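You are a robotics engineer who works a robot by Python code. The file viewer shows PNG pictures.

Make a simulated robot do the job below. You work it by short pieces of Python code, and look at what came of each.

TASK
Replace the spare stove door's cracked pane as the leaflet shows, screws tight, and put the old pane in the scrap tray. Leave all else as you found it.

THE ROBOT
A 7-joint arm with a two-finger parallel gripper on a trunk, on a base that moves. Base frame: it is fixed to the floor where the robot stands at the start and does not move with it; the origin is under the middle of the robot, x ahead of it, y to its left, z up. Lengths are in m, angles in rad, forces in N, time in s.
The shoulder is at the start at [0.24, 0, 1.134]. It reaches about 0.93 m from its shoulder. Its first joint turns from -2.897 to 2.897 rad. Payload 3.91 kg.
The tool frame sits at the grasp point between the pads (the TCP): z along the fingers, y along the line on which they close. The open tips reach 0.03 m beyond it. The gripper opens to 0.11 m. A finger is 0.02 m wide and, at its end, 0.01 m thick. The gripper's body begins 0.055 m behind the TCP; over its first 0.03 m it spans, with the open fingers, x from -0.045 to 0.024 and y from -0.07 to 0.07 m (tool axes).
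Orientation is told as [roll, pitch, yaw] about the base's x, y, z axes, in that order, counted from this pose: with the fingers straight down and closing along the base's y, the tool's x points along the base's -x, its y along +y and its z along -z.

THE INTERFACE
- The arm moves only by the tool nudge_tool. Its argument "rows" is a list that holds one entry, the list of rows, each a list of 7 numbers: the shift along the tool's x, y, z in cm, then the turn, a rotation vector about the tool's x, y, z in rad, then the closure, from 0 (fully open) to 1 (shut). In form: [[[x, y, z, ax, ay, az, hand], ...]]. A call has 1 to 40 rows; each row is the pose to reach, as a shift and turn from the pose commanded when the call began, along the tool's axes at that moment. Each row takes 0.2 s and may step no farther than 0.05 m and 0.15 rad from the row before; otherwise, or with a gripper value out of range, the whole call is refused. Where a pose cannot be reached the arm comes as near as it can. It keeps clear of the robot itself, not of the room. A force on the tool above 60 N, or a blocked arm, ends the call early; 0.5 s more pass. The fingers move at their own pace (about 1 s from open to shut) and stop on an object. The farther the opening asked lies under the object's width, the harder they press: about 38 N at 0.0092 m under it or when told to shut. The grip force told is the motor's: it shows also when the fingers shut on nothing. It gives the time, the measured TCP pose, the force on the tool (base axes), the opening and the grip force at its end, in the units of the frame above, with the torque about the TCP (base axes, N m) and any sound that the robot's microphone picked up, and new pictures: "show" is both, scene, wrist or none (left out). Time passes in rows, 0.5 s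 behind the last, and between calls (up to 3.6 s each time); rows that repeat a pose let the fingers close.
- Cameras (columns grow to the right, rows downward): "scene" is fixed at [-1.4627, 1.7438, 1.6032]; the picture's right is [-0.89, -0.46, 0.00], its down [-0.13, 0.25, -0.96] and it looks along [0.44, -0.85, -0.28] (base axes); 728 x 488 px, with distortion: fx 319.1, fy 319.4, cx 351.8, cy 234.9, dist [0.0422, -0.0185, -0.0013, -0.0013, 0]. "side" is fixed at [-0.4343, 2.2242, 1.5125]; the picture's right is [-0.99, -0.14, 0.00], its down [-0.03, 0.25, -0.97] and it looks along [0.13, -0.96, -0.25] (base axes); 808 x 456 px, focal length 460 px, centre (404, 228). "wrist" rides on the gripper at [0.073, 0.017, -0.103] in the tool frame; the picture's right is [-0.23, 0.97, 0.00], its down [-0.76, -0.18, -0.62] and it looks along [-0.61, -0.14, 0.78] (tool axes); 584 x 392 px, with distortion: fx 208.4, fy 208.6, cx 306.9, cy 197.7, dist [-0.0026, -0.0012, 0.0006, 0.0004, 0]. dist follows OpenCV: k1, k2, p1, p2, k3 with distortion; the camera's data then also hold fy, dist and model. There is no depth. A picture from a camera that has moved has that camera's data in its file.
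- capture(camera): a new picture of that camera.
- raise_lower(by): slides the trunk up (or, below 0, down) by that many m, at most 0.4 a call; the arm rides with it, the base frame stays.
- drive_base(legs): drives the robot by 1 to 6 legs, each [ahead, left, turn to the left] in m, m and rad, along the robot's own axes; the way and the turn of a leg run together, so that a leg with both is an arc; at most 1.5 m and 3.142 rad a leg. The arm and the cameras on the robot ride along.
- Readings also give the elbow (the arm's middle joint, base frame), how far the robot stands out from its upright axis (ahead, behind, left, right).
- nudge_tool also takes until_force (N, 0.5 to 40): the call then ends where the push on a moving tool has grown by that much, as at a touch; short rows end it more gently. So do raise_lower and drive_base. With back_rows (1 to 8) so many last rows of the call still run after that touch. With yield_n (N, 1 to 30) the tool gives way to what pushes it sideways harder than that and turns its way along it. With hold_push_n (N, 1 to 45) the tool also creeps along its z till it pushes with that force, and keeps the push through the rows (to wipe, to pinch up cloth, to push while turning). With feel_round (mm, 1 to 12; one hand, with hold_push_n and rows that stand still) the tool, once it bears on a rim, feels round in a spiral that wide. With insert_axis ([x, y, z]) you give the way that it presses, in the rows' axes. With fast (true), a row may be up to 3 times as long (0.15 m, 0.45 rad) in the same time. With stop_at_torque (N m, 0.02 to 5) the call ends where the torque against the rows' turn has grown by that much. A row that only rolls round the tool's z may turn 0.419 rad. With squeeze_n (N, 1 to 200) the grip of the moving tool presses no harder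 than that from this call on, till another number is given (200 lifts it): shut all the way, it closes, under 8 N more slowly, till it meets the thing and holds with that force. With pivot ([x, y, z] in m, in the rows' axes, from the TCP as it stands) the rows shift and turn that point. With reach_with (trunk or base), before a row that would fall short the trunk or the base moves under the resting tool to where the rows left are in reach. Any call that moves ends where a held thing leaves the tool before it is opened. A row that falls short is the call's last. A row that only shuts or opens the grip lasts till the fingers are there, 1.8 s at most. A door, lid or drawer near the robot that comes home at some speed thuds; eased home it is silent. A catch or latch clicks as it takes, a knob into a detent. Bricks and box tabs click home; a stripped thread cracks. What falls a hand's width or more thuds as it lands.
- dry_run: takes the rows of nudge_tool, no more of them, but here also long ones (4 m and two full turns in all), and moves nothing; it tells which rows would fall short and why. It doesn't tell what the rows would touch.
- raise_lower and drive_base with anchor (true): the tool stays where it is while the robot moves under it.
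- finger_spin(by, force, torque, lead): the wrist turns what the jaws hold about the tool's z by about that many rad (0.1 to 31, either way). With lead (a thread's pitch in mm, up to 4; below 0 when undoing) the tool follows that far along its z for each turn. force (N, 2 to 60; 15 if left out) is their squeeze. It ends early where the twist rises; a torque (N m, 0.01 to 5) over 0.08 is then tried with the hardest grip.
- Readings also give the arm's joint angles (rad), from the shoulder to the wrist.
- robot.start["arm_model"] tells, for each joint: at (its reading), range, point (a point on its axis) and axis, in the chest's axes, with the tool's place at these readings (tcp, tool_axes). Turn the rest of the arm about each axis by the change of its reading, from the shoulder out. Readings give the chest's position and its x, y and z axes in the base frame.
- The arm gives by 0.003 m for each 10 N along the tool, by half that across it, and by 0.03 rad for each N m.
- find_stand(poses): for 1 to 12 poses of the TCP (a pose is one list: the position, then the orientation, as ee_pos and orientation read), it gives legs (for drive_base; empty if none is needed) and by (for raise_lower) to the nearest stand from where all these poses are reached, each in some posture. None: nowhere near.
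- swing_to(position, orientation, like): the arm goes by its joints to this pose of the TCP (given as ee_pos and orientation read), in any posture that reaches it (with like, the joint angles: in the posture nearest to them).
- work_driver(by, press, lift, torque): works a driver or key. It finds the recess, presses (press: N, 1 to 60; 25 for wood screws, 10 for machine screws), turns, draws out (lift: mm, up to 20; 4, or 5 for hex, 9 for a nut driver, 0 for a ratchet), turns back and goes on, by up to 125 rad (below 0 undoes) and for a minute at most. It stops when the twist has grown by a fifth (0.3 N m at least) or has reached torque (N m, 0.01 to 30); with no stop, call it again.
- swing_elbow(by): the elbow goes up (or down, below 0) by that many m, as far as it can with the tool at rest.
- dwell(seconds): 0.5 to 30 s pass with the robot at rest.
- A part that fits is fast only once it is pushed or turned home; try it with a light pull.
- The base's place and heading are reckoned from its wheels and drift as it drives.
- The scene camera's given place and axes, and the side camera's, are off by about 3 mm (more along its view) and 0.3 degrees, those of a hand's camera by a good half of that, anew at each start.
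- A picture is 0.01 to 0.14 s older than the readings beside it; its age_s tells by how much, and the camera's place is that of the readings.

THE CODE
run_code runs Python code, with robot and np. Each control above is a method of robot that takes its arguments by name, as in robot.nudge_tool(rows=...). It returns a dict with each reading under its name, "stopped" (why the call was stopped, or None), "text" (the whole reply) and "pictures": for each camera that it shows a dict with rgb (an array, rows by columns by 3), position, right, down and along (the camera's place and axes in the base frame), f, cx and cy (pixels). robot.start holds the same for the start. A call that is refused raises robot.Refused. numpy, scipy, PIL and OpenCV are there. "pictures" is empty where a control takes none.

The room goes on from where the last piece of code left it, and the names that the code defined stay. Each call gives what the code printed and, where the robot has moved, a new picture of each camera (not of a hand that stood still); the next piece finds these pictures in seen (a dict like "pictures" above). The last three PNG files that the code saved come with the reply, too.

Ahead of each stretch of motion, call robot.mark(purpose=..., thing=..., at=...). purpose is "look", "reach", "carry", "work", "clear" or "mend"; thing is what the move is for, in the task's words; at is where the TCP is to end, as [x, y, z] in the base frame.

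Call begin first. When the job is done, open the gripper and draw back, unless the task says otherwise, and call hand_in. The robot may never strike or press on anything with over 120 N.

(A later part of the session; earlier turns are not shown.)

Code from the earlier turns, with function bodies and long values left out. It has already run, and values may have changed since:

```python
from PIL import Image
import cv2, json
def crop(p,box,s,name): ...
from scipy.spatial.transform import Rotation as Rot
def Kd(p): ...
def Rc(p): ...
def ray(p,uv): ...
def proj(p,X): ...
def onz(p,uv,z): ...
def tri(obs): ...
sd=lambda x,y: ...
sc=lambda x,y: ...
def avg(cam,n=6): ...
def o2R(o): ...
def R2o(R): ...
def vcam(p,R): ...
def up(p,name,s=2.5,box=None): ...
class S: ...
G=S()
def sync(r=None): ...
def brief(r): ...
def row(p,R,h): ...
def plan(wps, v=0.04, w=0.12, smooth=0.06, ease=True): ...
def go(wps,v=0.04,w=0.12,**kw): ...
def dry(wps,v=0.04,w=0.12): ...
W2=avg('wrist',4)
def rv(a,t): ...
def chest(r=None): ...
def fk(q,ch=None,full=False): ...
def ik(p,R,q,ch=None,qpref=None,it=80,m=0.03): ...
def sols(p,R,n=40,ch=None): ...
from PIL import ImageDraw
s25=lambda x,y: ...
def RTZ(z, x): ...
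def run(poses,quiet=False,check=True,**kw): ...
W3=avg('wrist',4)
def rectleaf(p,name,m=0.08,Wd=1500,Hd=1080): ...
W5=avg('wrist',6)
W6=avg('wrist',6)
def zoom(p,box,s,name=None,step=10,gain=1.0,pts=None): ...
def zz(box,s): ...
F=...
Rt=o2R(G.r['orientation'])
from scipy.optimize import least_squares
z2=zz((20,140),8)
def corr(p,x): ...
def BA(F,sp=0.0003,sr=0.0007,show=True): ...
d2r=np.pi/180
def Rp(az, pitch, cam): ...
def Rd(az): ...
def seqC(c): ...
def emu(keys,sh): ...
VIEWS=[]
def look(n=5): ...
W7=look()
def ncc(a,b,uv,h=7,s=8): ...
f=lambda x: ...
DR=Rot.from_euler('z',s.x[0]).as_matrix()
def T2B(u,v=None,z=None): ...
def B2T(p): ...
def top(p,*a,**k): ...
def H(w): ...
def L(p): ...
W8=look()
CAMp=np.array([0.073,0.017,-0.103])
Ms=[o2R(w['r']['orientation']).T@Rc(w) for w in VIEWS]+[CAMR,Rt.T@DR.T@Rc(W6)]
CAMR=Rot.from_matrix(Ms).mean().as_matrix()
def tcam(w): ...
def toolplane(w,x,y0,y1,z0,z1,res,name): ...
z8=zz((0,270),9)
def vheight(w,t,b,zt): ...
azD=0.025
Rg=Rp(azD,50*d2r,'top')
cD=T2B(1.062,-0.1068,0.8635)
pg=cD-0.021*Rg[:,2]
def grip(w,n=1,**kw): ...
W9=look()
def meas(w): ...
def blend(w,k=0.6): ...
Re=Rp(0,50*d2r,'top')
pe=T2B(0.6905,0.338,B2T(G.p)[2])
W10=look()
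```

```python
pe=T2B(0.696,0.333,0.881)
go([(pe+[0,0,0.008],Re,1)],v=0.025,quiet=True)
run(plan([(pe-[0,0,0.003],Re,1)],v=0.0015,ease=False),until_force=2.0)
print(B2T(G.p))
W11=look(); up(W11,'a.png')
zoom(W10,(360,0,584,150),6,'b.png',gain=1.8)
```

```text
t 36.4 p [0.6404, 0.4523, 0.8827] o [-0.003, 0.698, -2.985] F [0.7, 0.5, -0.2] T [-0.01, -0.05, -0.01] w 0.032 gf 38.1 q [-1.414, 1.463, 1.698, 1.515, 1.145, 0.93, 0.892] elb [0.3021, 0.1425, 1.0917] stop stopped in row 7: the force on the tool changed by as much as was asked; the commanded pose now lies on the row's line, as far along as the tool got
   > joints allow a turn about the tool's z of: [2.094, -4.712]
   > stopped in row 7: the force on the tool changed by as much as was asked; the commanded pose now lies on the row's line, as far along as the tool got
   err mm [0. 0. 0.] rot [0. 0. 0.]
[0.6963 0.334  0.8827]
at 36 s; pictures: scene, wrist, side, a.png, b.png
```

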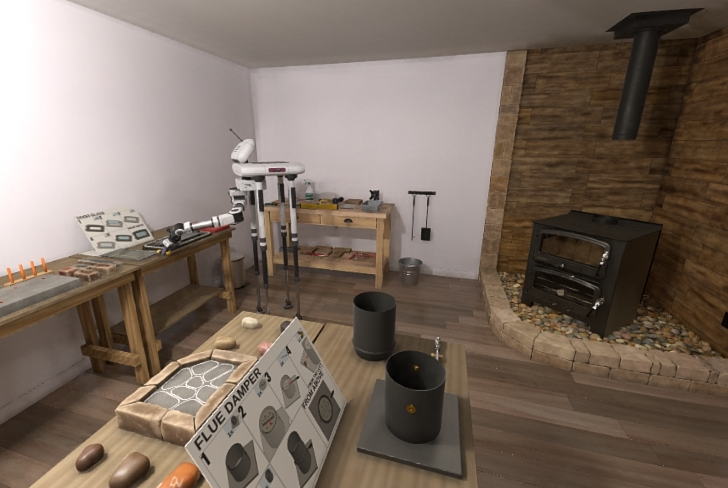

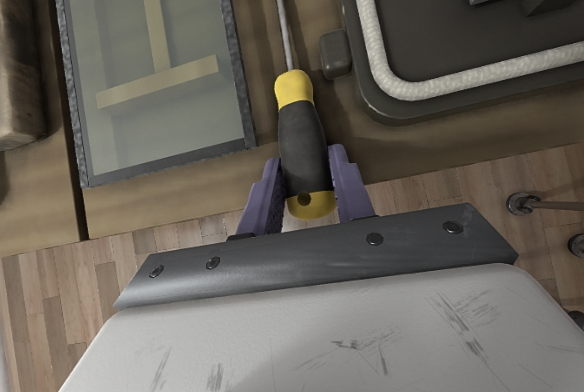

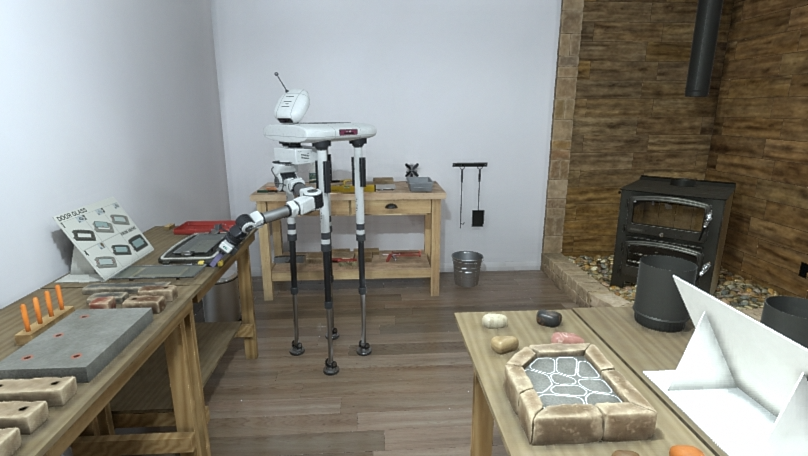

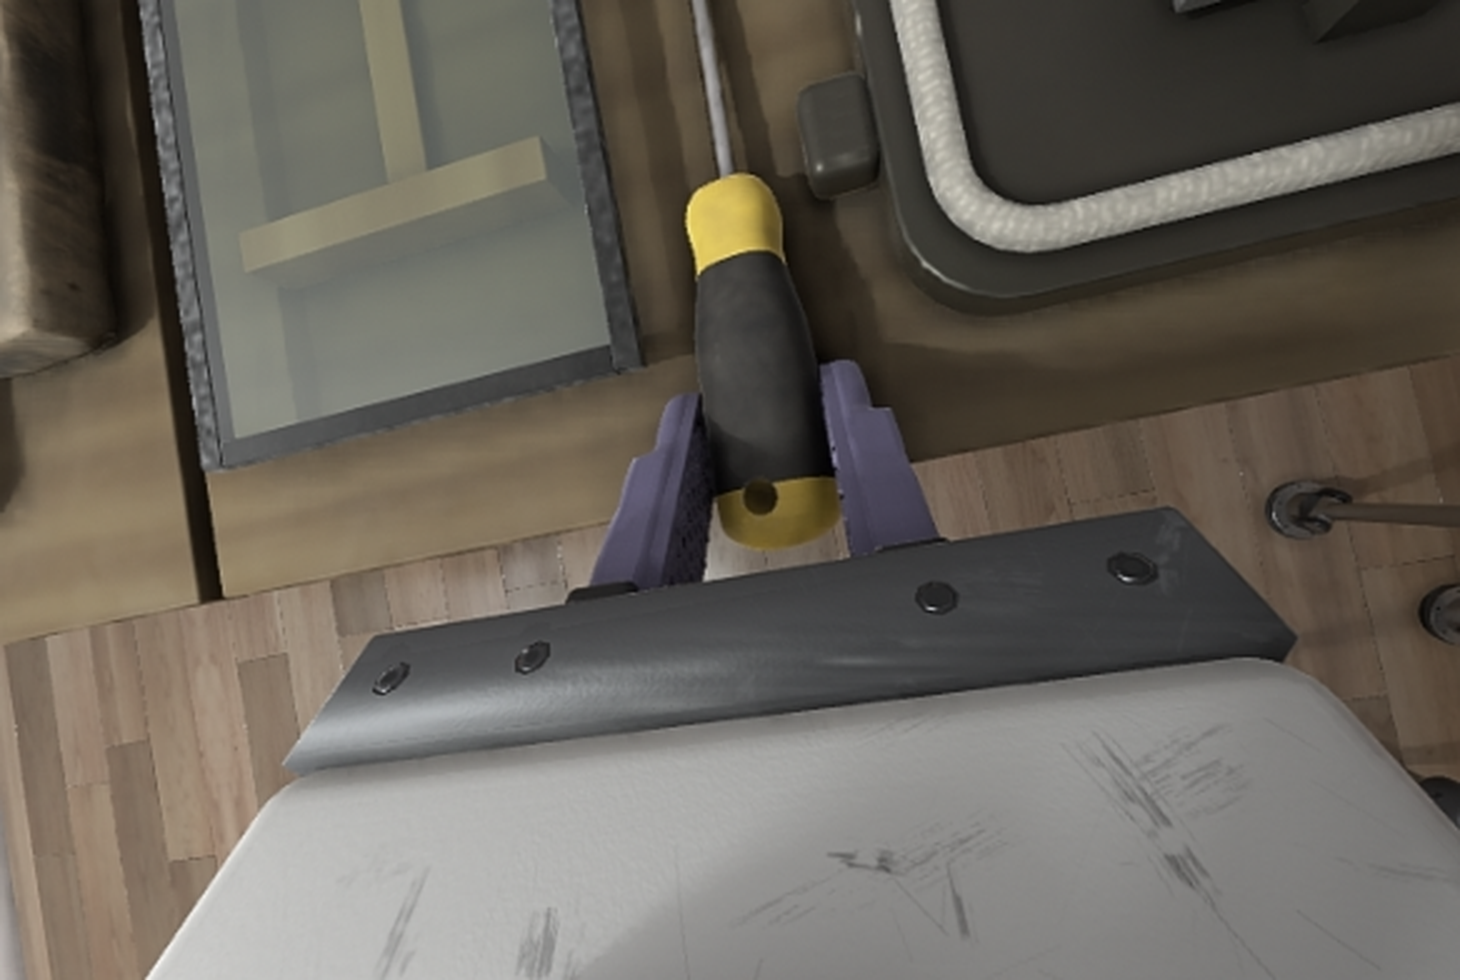

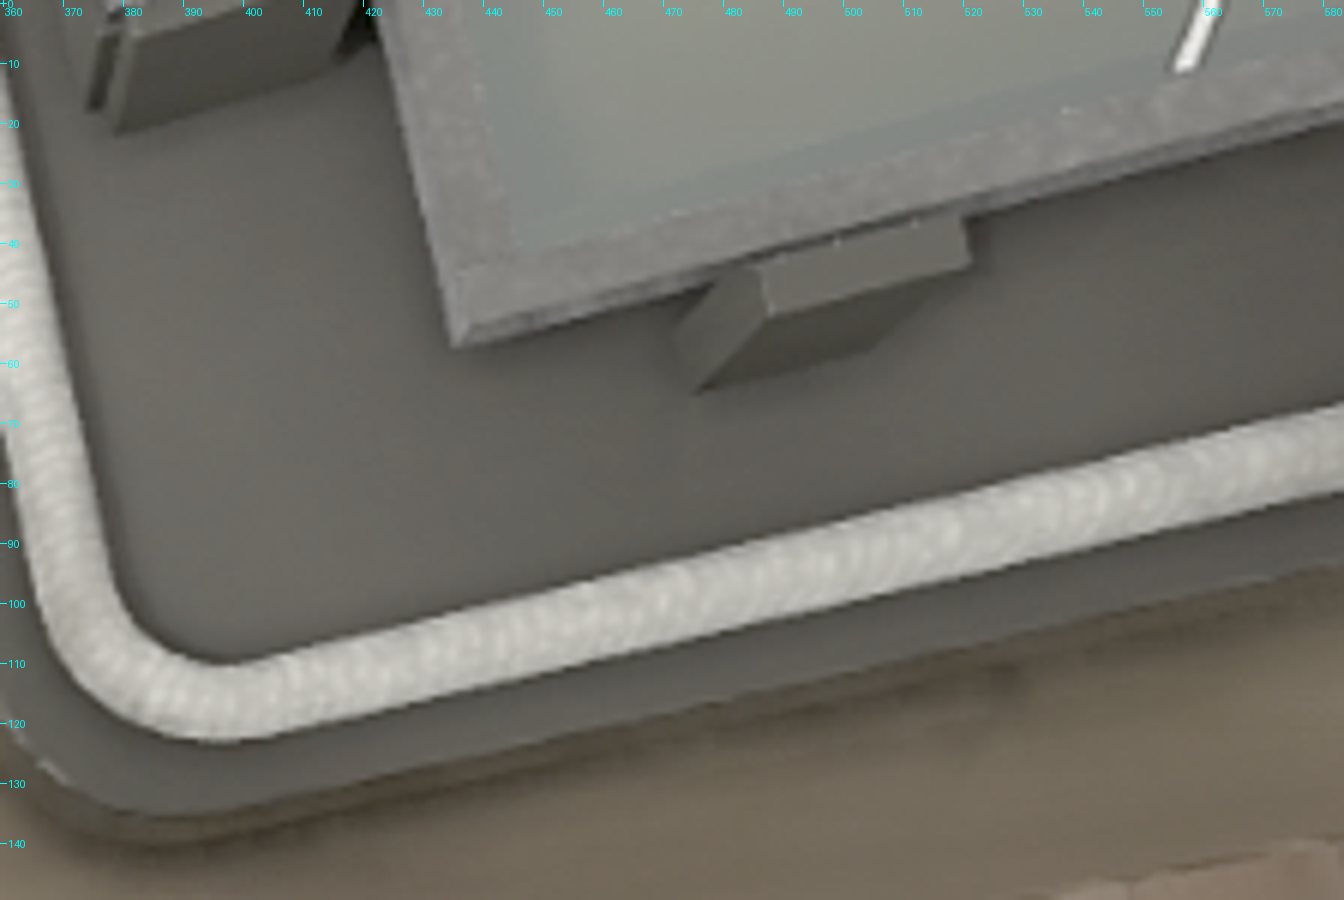

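```python
blend(W11,0.7); EDGE45=(G.p.copy(),G.R.copy())
cE=T2B(0.710,0.3335,0.865)
Rh=Rp(0,2*d2r,'top'); ph=cE-0.009*Rh[:,2]
robot.mark(purpose="reach",thing="screwdriver",at=L(ph))
wps=[]
for a,d in [(38,0.019),(26,0.016),(14,0.012),(2,0.009)]:
    R=Rp(0,a*d2r,'top'); wps.append((cE-d*R[:,2],R,H(0.041)))
print(dry(wps)['text'])
grip(0.041,1)
W12=look()
go(wps,v=0.03,w=0.11)
W13=look(); blend(W13); up(W13,'a.png'); up(W12,'b.png',1.5)
```

```text
every row is in reach
every row is in reach
t 37.2 p [0.6419, 0.452, 0.8816] o [-0.003, 0.698, -2.985] F [0.4, -0.5, -0.8] T [0.05, -0.01, 0.01] w 0.0414 gf 0.0 q [-1.412, 1.463, 1.698, 1.513, 1.145, 0.93, 0.89] elb [0.3021, 0.1425, 1.0917] stop None
   > mean force: [-0.15, 0.05, -0.14]
   > joints allow a turn about the tool's z of: [2.094, -4.712]
   err mm [ 1.8  0.  -1. ] rot [-0. -0. -0.]
t 39.4 p [0.6456, 0.4529, 0.8656] o [-0.003, 1.535, -2.981] F [-0.7, -0.2, -0.1] T [0.0, -0.01, 0.0] w 0.0414 gf 0.0 q [-1.482, 0.862, 1.361, 1.297, 0.761, 1.045, 1.578] elb [0.3447, 0.074, 0.904] stop None
   > joints allow a turn about the tool's z of: [1.571, -5.411]
   err mm [0.5 0.3 0.3] rot [-0.     0.001  0.002]
at 39 s; pictures: scene, wrist, side, a.png, b.png
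```

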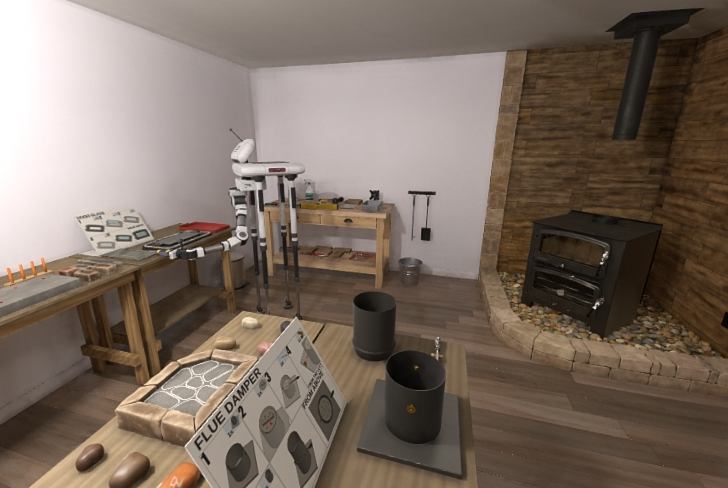

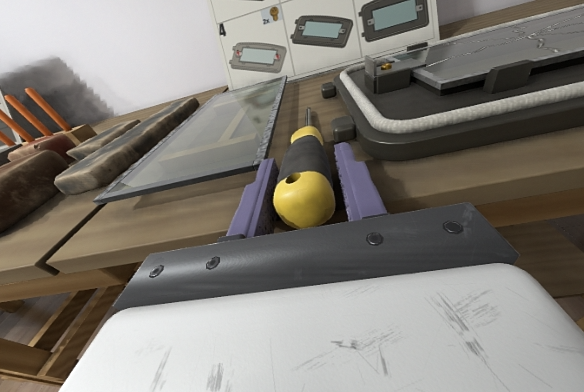

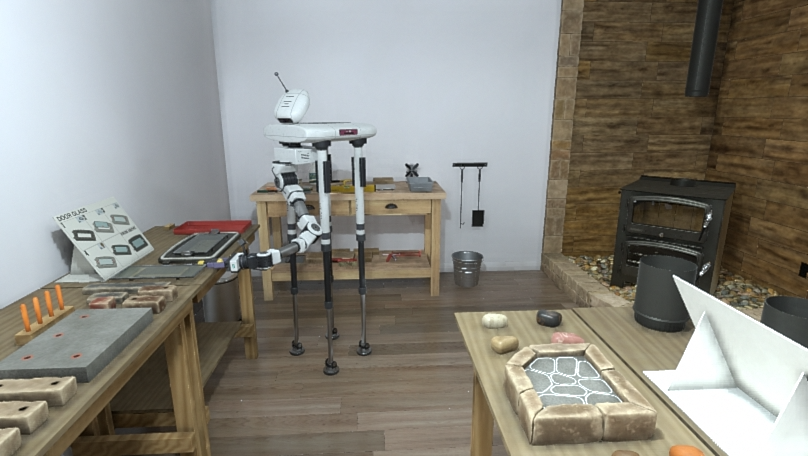

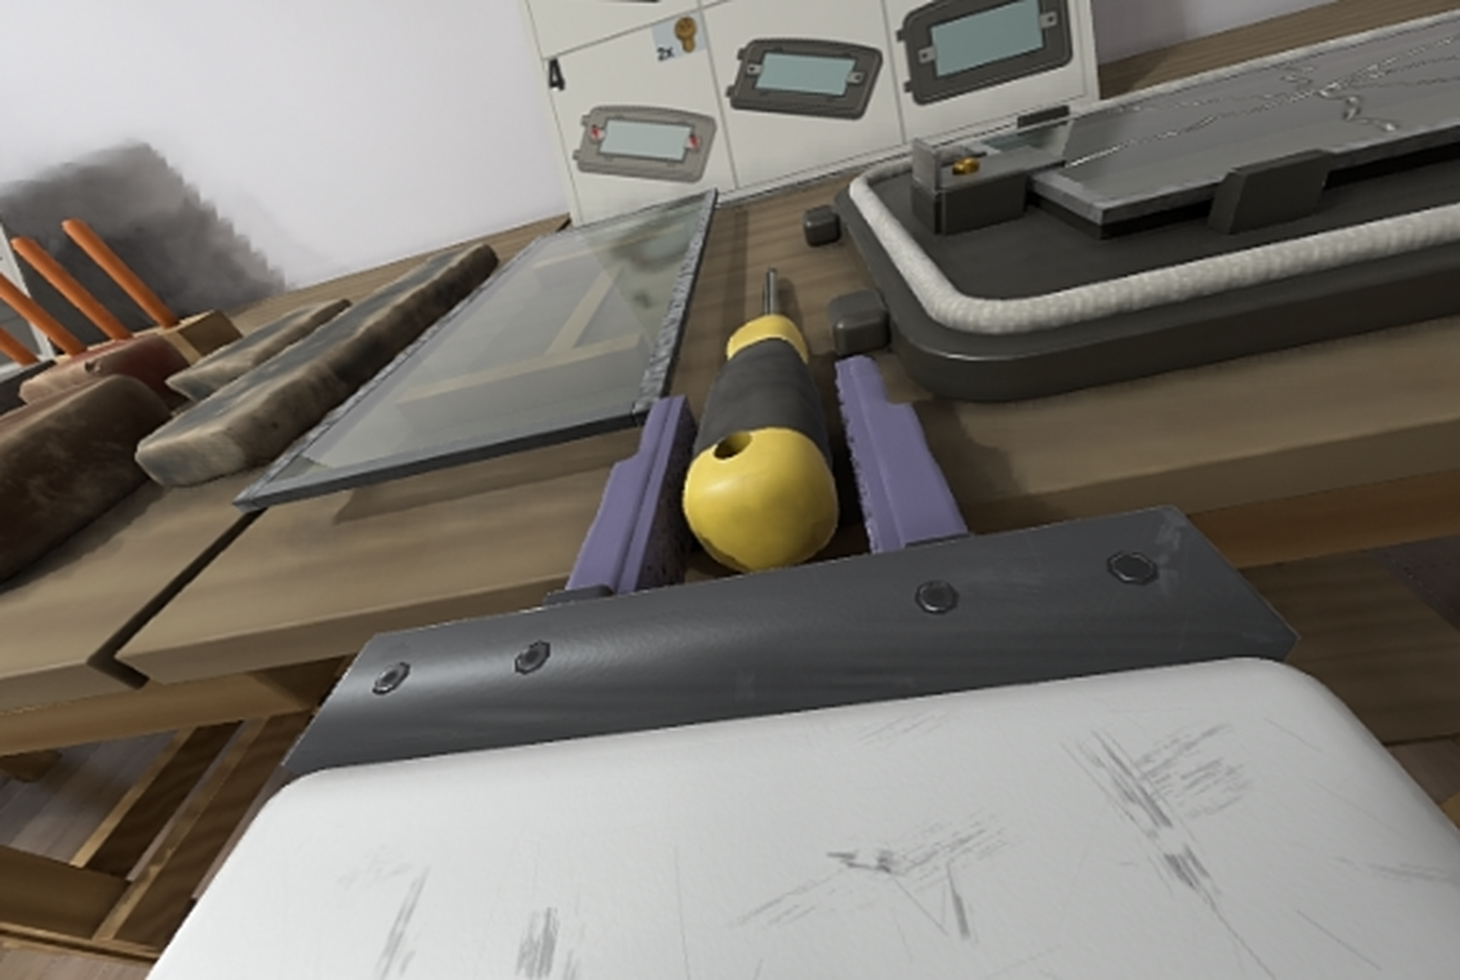

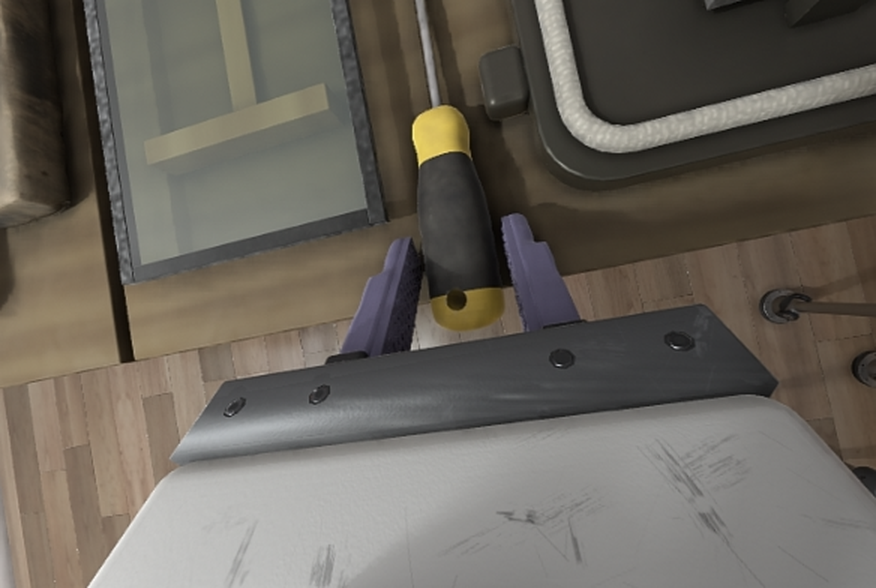

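```python
def ring(z,r,x=0,y=0,n=24): a=np.linspace(0,2*np.pi,n,endpoint=False); return np.c_[x+r*np.cos(a),y+r*np.sin(a),np.full(n,z)]
tc=tcam(W13)
pts=np.vstack([proj(tc,ring(-0.0075,0.0168)),proj(tc,ring(0.054,0.013)),proj(tc,[[0,0,0.176]])])
zoom(W13,(250,95,370,240),8,'a.png',pts=pts,gain=1.3)
zoom(W13,(330,20,584,170),6,'b.png',gain=1.8)
X,e=tri([(W13,s25(734,445)),(W12,(456/1.5-.5,299/1.5-.5))]); p,R=meas(W13); print(B2T(X),e,R.T@(X-p))
print(onz(tc,s25(772,267),0.176))
```

```text
[0.6919 0.3365 0.8801] [0.0001, 0.0001] [ 0.0148 -0.0033 -0.0098]
[0.0005 0.0019 0.176 ]
at 39 s; pictures: a.png, b.png
```

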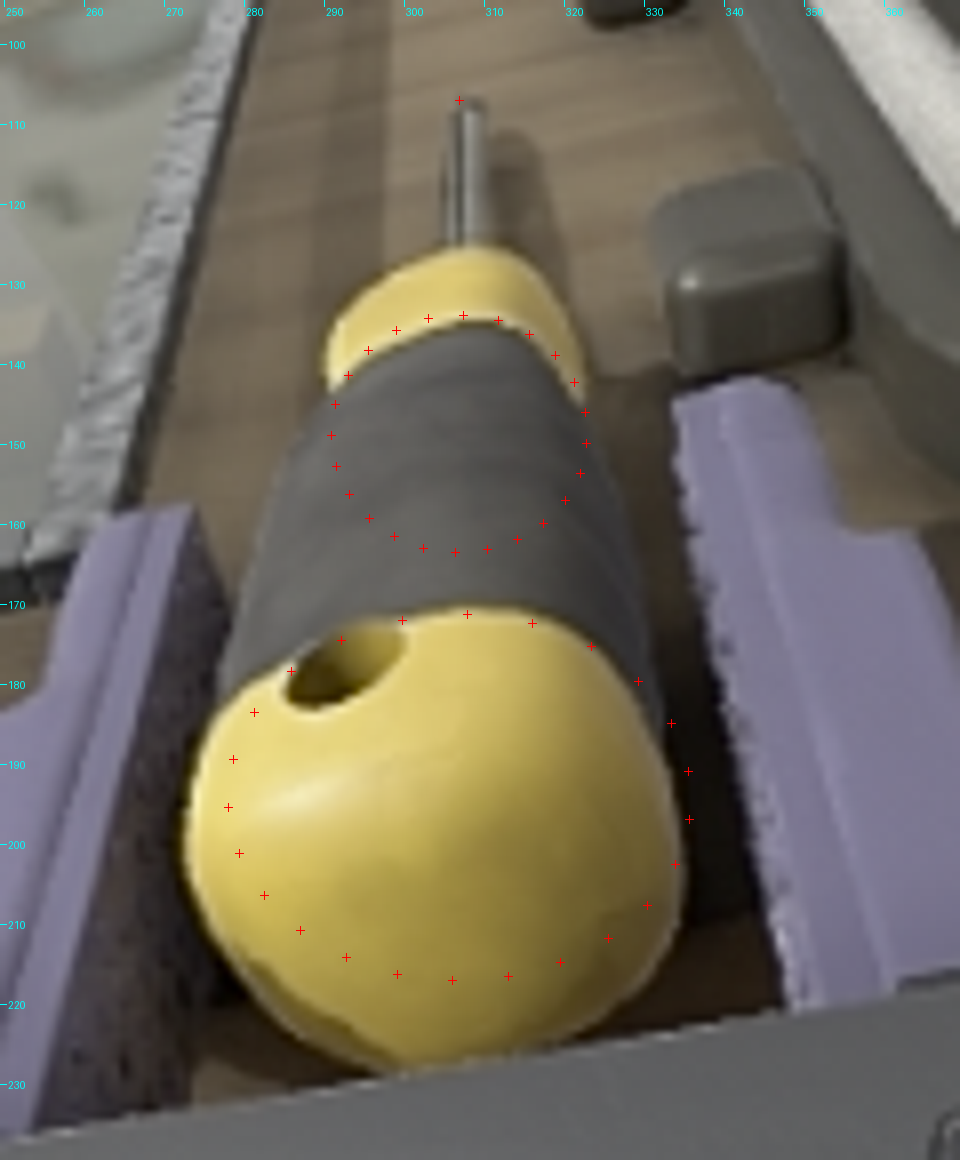

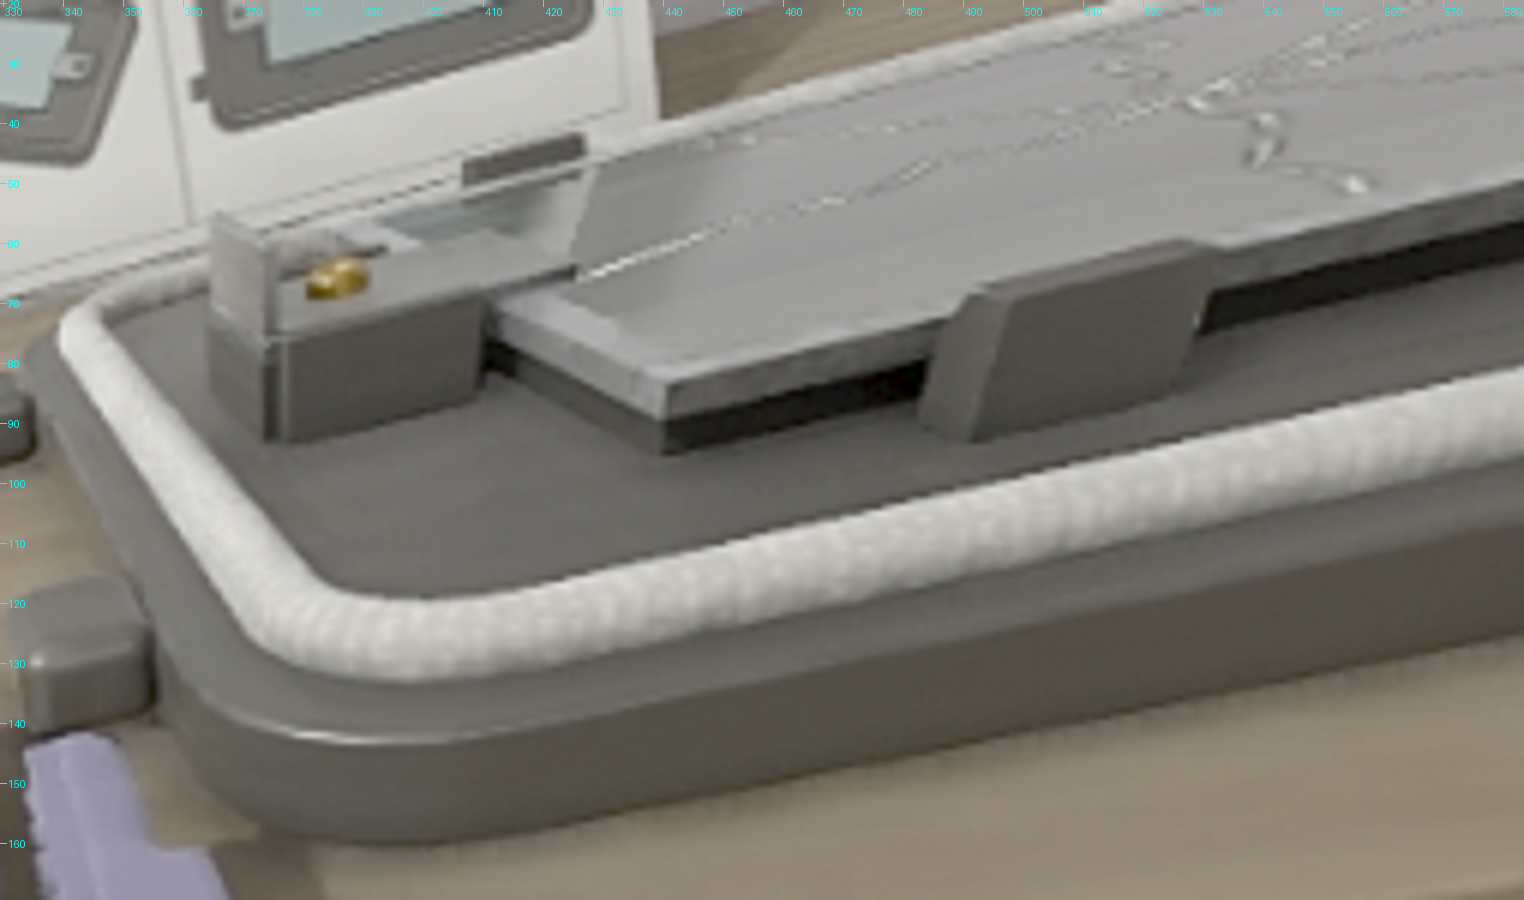

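```python
grip(0.0,1)
W14=look(); blend(W14,0.4); EDGEH=(G.p.copy(),G.R.copy())
zoom(W14,(250,95,370,240),6,'a.png',pts=pts,gain=1.3)
z13=zz((330,20),6); z10=zz((360,0),6)
F['paneNL']+= [(W13,z13(668,385)),(W10,z10(474,325))]
F['paneNLb']=[(W13,z13(666,421)),(W10,z10(453,347)),(W11,s25(1175,13))]
F['lugNL_t']=[(W13,z13(1006,298)),(W10,z10(772,315)),(W2,z2(1040,393))]
F['lugNL_b']=[(W13,z13(975,443)),(W10,z10(694,394)),(W2,z2(1092,338)),(W11,s25(1317,42))]
F['lugNL_t2']=[(W13,z13(1225,247)),(W10,z10(972,263))]
F['lugNL_ti']=[(W13,z13(970,283)),(W10,z10(757,265))]
F['bossL_b']=[(W13,z13(289,444)),(W10,z10(118,135))]
F['bossL_t']=[(W13,z13(289,343)),(W10,z10(138,33))]
F['screwL']+=[(W13,z13(337,268))]
F['crack_e2']+=[(W10,z10(1183,71)),(W13,z13(1368,190))]
F['crack_c']+=[(W13,z13(1195,99))]
F['newNR_t']=[(W11,s25(641,364)),(W3,s25(482,119))]
F['newNL_t']=[(W11,s25(201,470)),(W10,s25(363,464)),(W13,s25(232,503)),(W2,s25(802,305))]
F['newFR']+=[(W13,s25(717,188))]
F['tabcorner']+=[(W11,s25(220,598)),(W10,s25(361,567)),(W13,s25(113,656))]
F['leafx']+=[(W13,s25(735,192))]; F['leafy']+=[(W13,s25(903,143))]
F['paneFL']+=[(W8,z8(181,578))]
F['lugFL_a']+=[(W8,z8(335,487))]; F['lugFL_b']+=[(W8,z8(497,473))]
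F['crack_e1']+=[(W8,z8(640,705))]
HE,XF=BA(F,0.0007,0.002)
w=corr(W13,HE)
print('ledge',B2T(onz(w,z13(663,456),XF['lugNL_b'][2])))
print(vheight(w,z13(1006,298),z13(975,443),XF['lugNL_t'][2]),vheight(w,z13(668,385),z13(666,421),XF['paneNL'][2]))
```

```text
t 39.9 p [0.6456, 0.4529, 0.8657] o [-0.005, 1.537, -2.985] F [-0.3, 0.0, -0.1] T [0.0, 0.01, 0.0] w 0.0331 gf 38.7 q [-1.482, 0.862, 1.36, 1.295, 0.761, 1.045, 1.578] elb [0.3447, 0.074, 0.904] stop None
   > mean force: [0.11, -0.17, 0.13]
   > joints allow a turn about the tool's z of: [1.571, -5.411]
   err mm [0.3 0.5 0.6] rot [ 0.001 -0.002 -0.001]
he [ 0.7718  1.4929  0.8804  2.7777 -0.3828  2.3309] rms px 0.3126534936621991 cost 67.8627370705602
[[-0.0304  0.3467 -0.0414 -1.084  -0.7314 -1.5967]
 [ 0.2163 -0.8691 -1.5144  3.456  -0.2817  0.9574]
 [-0.0195  0.1689 -0.6155 -0.1368 -0.7543 -0.2193]
 [ 0.1777  0.0956  0.2184  0.2016  0.9266 -0.341 ]
 [ 0.2052 -0.1606  0.1406  0.0233  0.2556  1.4969]
 [-0.5157  0.3218 -0.2661 -0.1864  0.3995 -1.0127]
 [ 0.0076  0.4826  0.1123 -1.1489  0.0674 -0.522 ]
 [-0.6689  0.1876  0.3632  0.2362 -0.7776  1.0404]
 [ 0.3176 -0.0834  0.2499  0.3849  0.5515  0.3188]
 [ 0.3517 -0.3789  1.3151  0.1351  0.1665  0.8687]]
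screwL [0.8572 0.2405 0.8854]
paneFL [0.9325 0.2214 0.8775]
paneNL [0.7827 0.2193 0.8777]
paneNR [ 0.7857 -0.1011  0.8781]
paneFR [ 0.9359 -0.1003  0.8774]
clipL_in_far [0.8766 0.2078 0.8816]
clipL_in_near [0.8387 0.2068 0.8815]
tabL_top_far_in [0.8764 0.2559 0.8974]
tabL_top_far_out [0.8765 0.2584 0.897 ]
lugFL_a [0.9436 0.1881 0.8819]
lugFL_b [0.9443 0.1644 0.8822]
crack_c [0.8581 0.1019 0.8778]
crack_e1 [0.9164 0.1536 0.8788]
crack_e2 [0.792  0.1305 0.8781]
crack_k [0.858  0.1402 0.8768]
crack_e3 [0.7928 0.05   0.8782]
drv_tip [ 1.2364 -0.1063  0.8491]
drv_neck [ 1.1326 -0.1076  0.8601]
newNR [0.7316 0.3639 0.8674]
newFR [1.0502 0.3683 0.8708]
tabcorner [0.6906 0.5442 0.8481]
leafx [1.085  0.3541 0.8594]
leafy [1.0832 0.2209 0.8617]
crack_e4 [ 0.9165 -0.0492  0.8782]
crack_e5 [ 0.8322 -0.0914  0.8778]
crack_k5 [ 0.8261 -0.0613  0.8777]
paneNLb [0.783  0.2192 0.8729]
lugNL_t [0.772  0.1866 0.882 ]
lugNL_b [0.7722 0.1852 0.865 ]
lugNL_t2 [0.7724 0.1628 0.8817]
lugNL_ti [0.7783 0.1872 0.8827]
bossL_b [0.8321 0.2552 0.8661]
bossL_t [0.8334 0.255  0.8815]
newNR_t [0.7317 0.3638 0.8689]
newNL_t [0.7312 0.5142 0.8693]
ledge [0.7914 0.214  0.865 ]
(array([0.7717, 0.1874, 0.882 ]), array([0.016]), array([-2.0081, -0.6131])) (array([0.7822, 0.2198, 0.8777]), array([0.0044]), array([-0.6209, -0.1005]))
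at 40 s; pictures: scene, wrist, side, a.png
```

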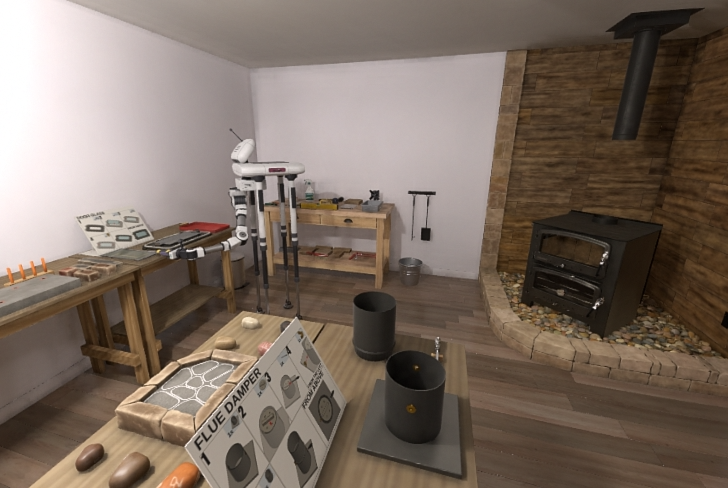

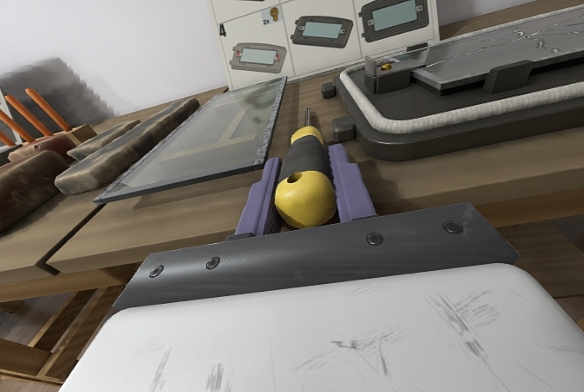

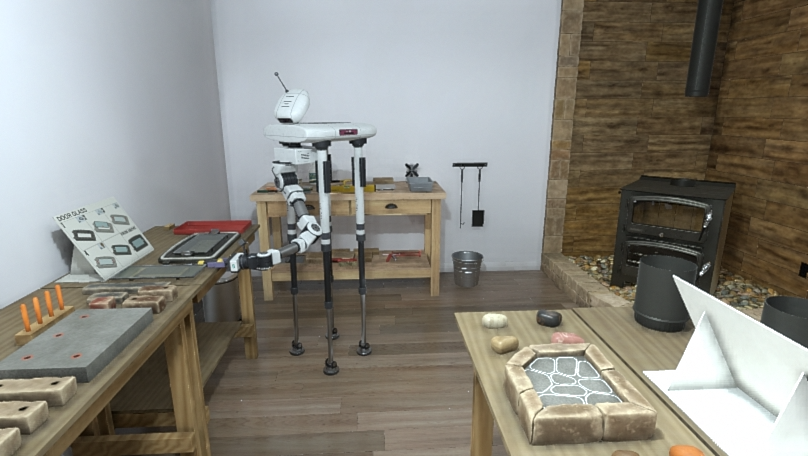

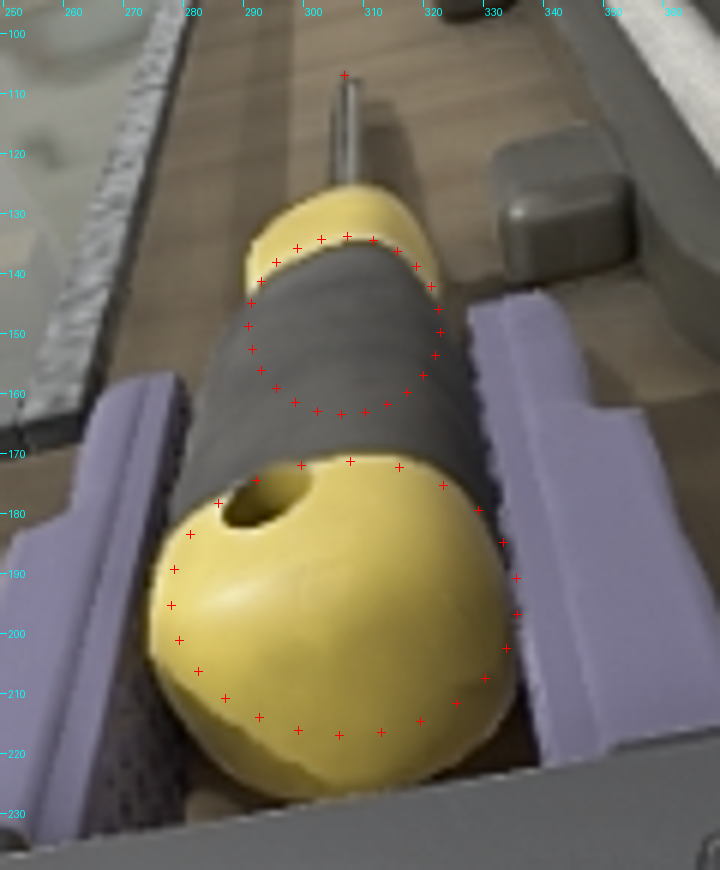

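```python
TIP=np.array([0,0.0,0.176])
def tippose(t,R): return T2B(*t)-R@TIP
sL=np.array([0.8572,0.2405,0.8855])
wps=[(G.p+[0,0,0.04],None,1)]
for a,t in [(25,(0.875,0.31,0.93)),(58,(0.865,0.27,0.935)),(86,(0.858,0.243,0.92))]:
    R=Rp(0,a*d2r,'top'); wps.append((tippose(t,R),R,1))
wps.append((tippose(sL+[0,0,0.014],Rd(0)),Rd(0),1))
robot.mark(purpose="carry",thing="screwdriver to the left screw",at=L(wps[-1][0]))
go(wps)
W15=look(); blend(W15); up(W15,'a.png')
zoom(W15,(270,80,345,145),14,'b.png',pts=proj(corr(W15,HE),T2B(*sL)),gain=1.3)
```

```text
t 43.4 p [0.8131, 0.3866, 1.0768] o [0.001, 0.004, -2.981] F [-0.5, 0.8, -1.6] T [-0.02, 0.03, -0.02] w 0.0328 gf 38.1 q [-0.808, 1.916, 1.609, 1.333, 1.223, 1.611, 0.267] elb [0.4998, 0.2084, 1.2541] stop None
   > joints allow a turn about the tool's z of: [2.793, -3.316]
   err mm [-1.2  0.7  1.3] rot [-0.    -0.004 -0.001]
at 43 s; pictures: scene, wrist, side, a.png, b.png
```

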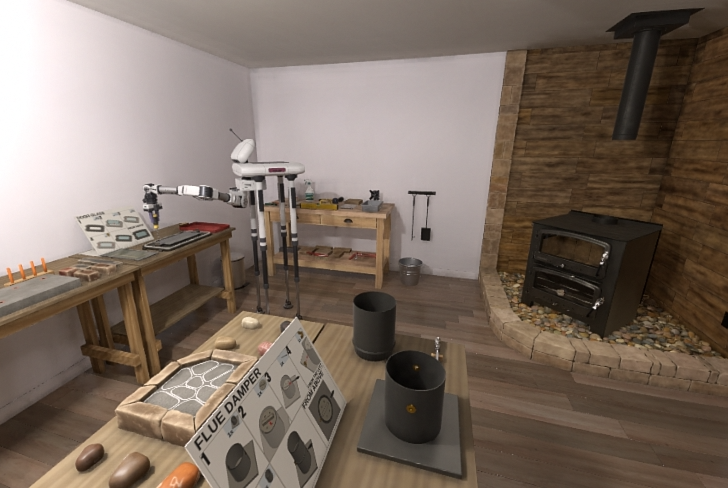

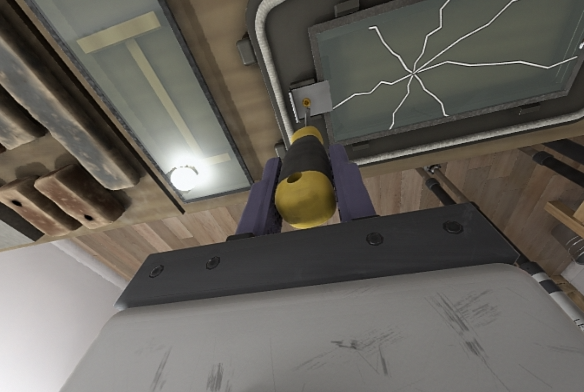

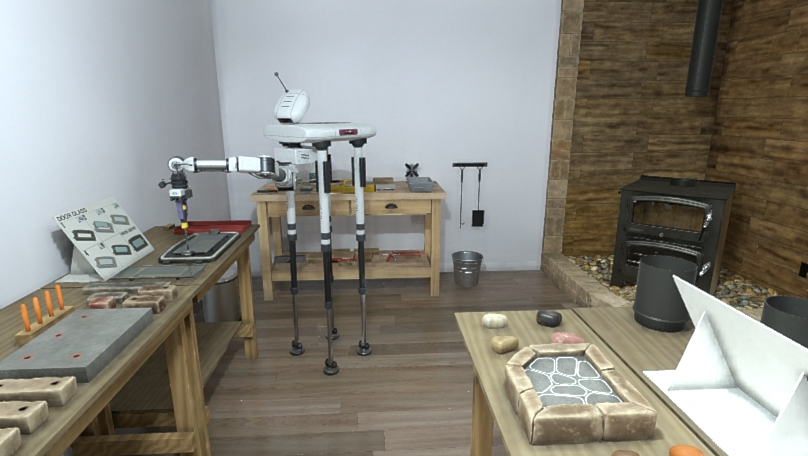

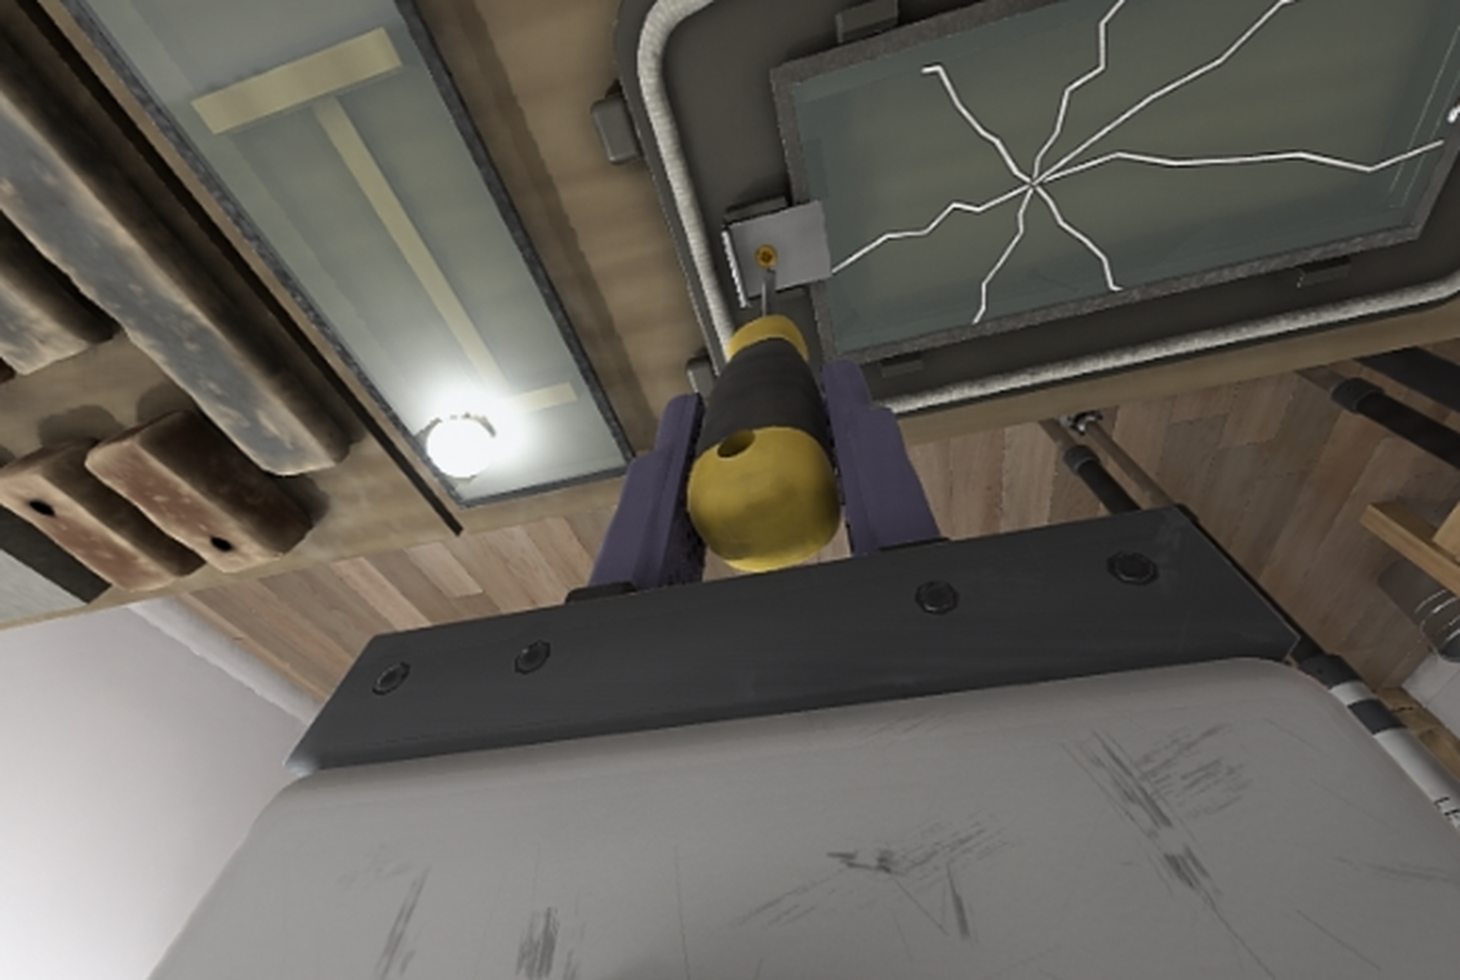

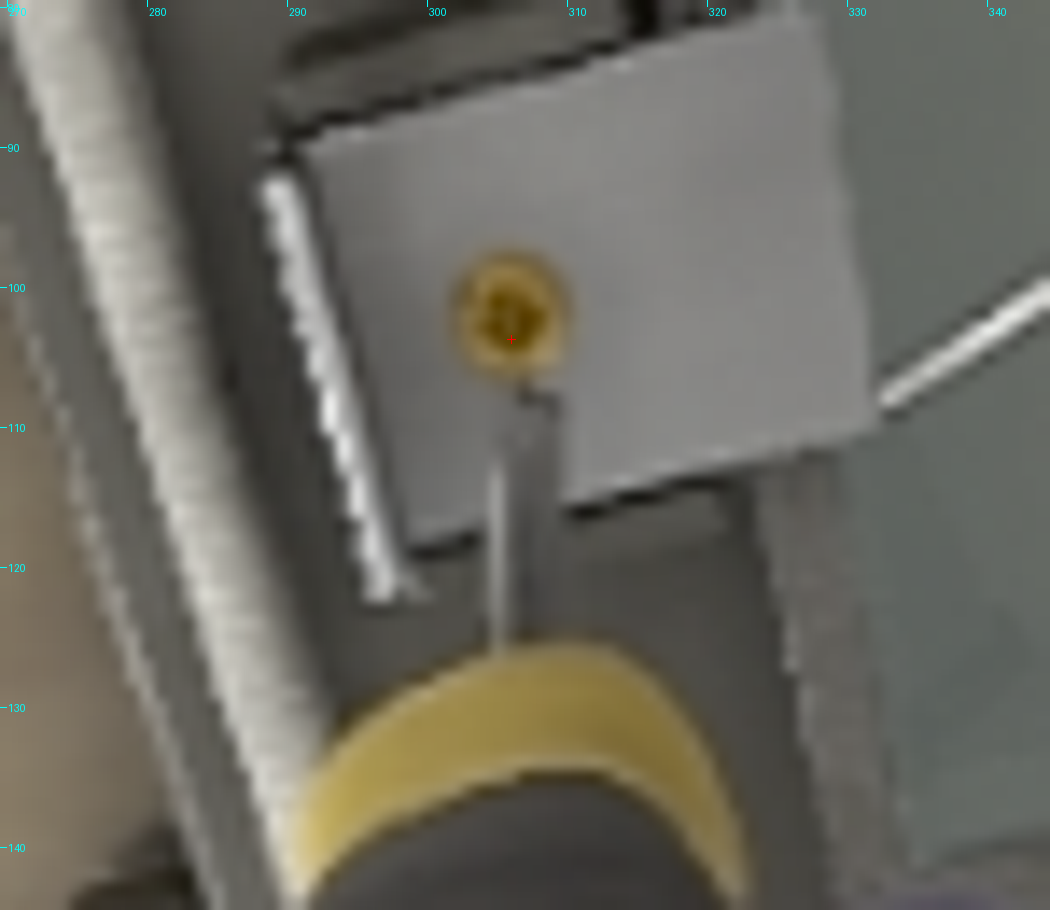

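```python
tc=tcam(W15); p,R=meas(W15)
TIP=onz(tc,(307.0,108.1),0.176); s_t=onz(tc,(306.1,102.2),p[2]-0.8855); print(TIP,s_t,B2T(p+R@s_t))
sLm=B2T(G.p+G.R@s_t); print(sLm); sLm[2]=0.8855
pw=tippose(sLm+[0,0,0.006],Rd(0))
robot.mark(purpose="work",thing="undo the left screw",at=L(pw))
go([(pw,Rd(0),1)],v=0.01)
W16=look(); zoom(W16,(270,80,345,145),10,'a.png',gain=1.3)
r=robot.work_driver(by=-40,press=10,lift=4,torque=1.5); print(r['text']); sync(r)
W17=look(); up(W17,'b.png'); zoom(W17,(270,80,345,145),10,'c.png',gain=1.3); print(B2T(G.p+G.R@TIP))
```

```text
[-0.0012 -0.0002  0.176 ] [ 0.0023 -0.0006  0.191 ] [0.8597 0.2412 0.8855]
[0.8596 0.2411 0.8851]
t 44.0 p [0.8167, 0.3862, 1.0667] o [0.001, 0.004, -2.981] F [0.3, -0.3, -1.0] T [-0.03, 0.0, 0.02] w 0.0328 gf 38.0 q [-0.799, 1.904, 1.62, 1.333, 1.232, 1.6, 0.264] elb [0.5035, 0.2091, 1.2493] stop None
   > joints allow a turn about the tool's z of: [2.793, -3.316]
   err mm [-1.1 -0.8 -0.8] rot [-0.    -0.004 -0.001]
time_s: 101.0
ee_pos: [0.8146, 0.3853, 1.0688]
orientation: [-0.003, 0.017, -0.48]
force: [-1.1, 0.1, -0.7]
ft_torque: [0.01, 0.03, -0.01]
grip_width: 0.0328
gripper_force: 38.4
joint angles: [-0.792, 1.97, 1.696, 1.339, 1.168, 1.56, -2.222]
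elbow: [0.5076, 0.2057, 1.2693]
trunk travel left (down, up): [-0.648, 0.034]
robot x, y, heading: [0.3963, -0.3317, 0.957]
stands out: [0.887, 0.34, 0.34, 0.34]
chest position: [0.4708, -0.2136, 1.134]
chest axes: [[0.5781, 0.816, -0.0001], [-0.816, 0.5781, 0.0], [0.0, 0.0001, 1.0]]
turned: -13.945
[0.8556 0.2403 0.8928]
at 101 s; pictures: scene, wrist, side, a.png, b.png, c.png
```

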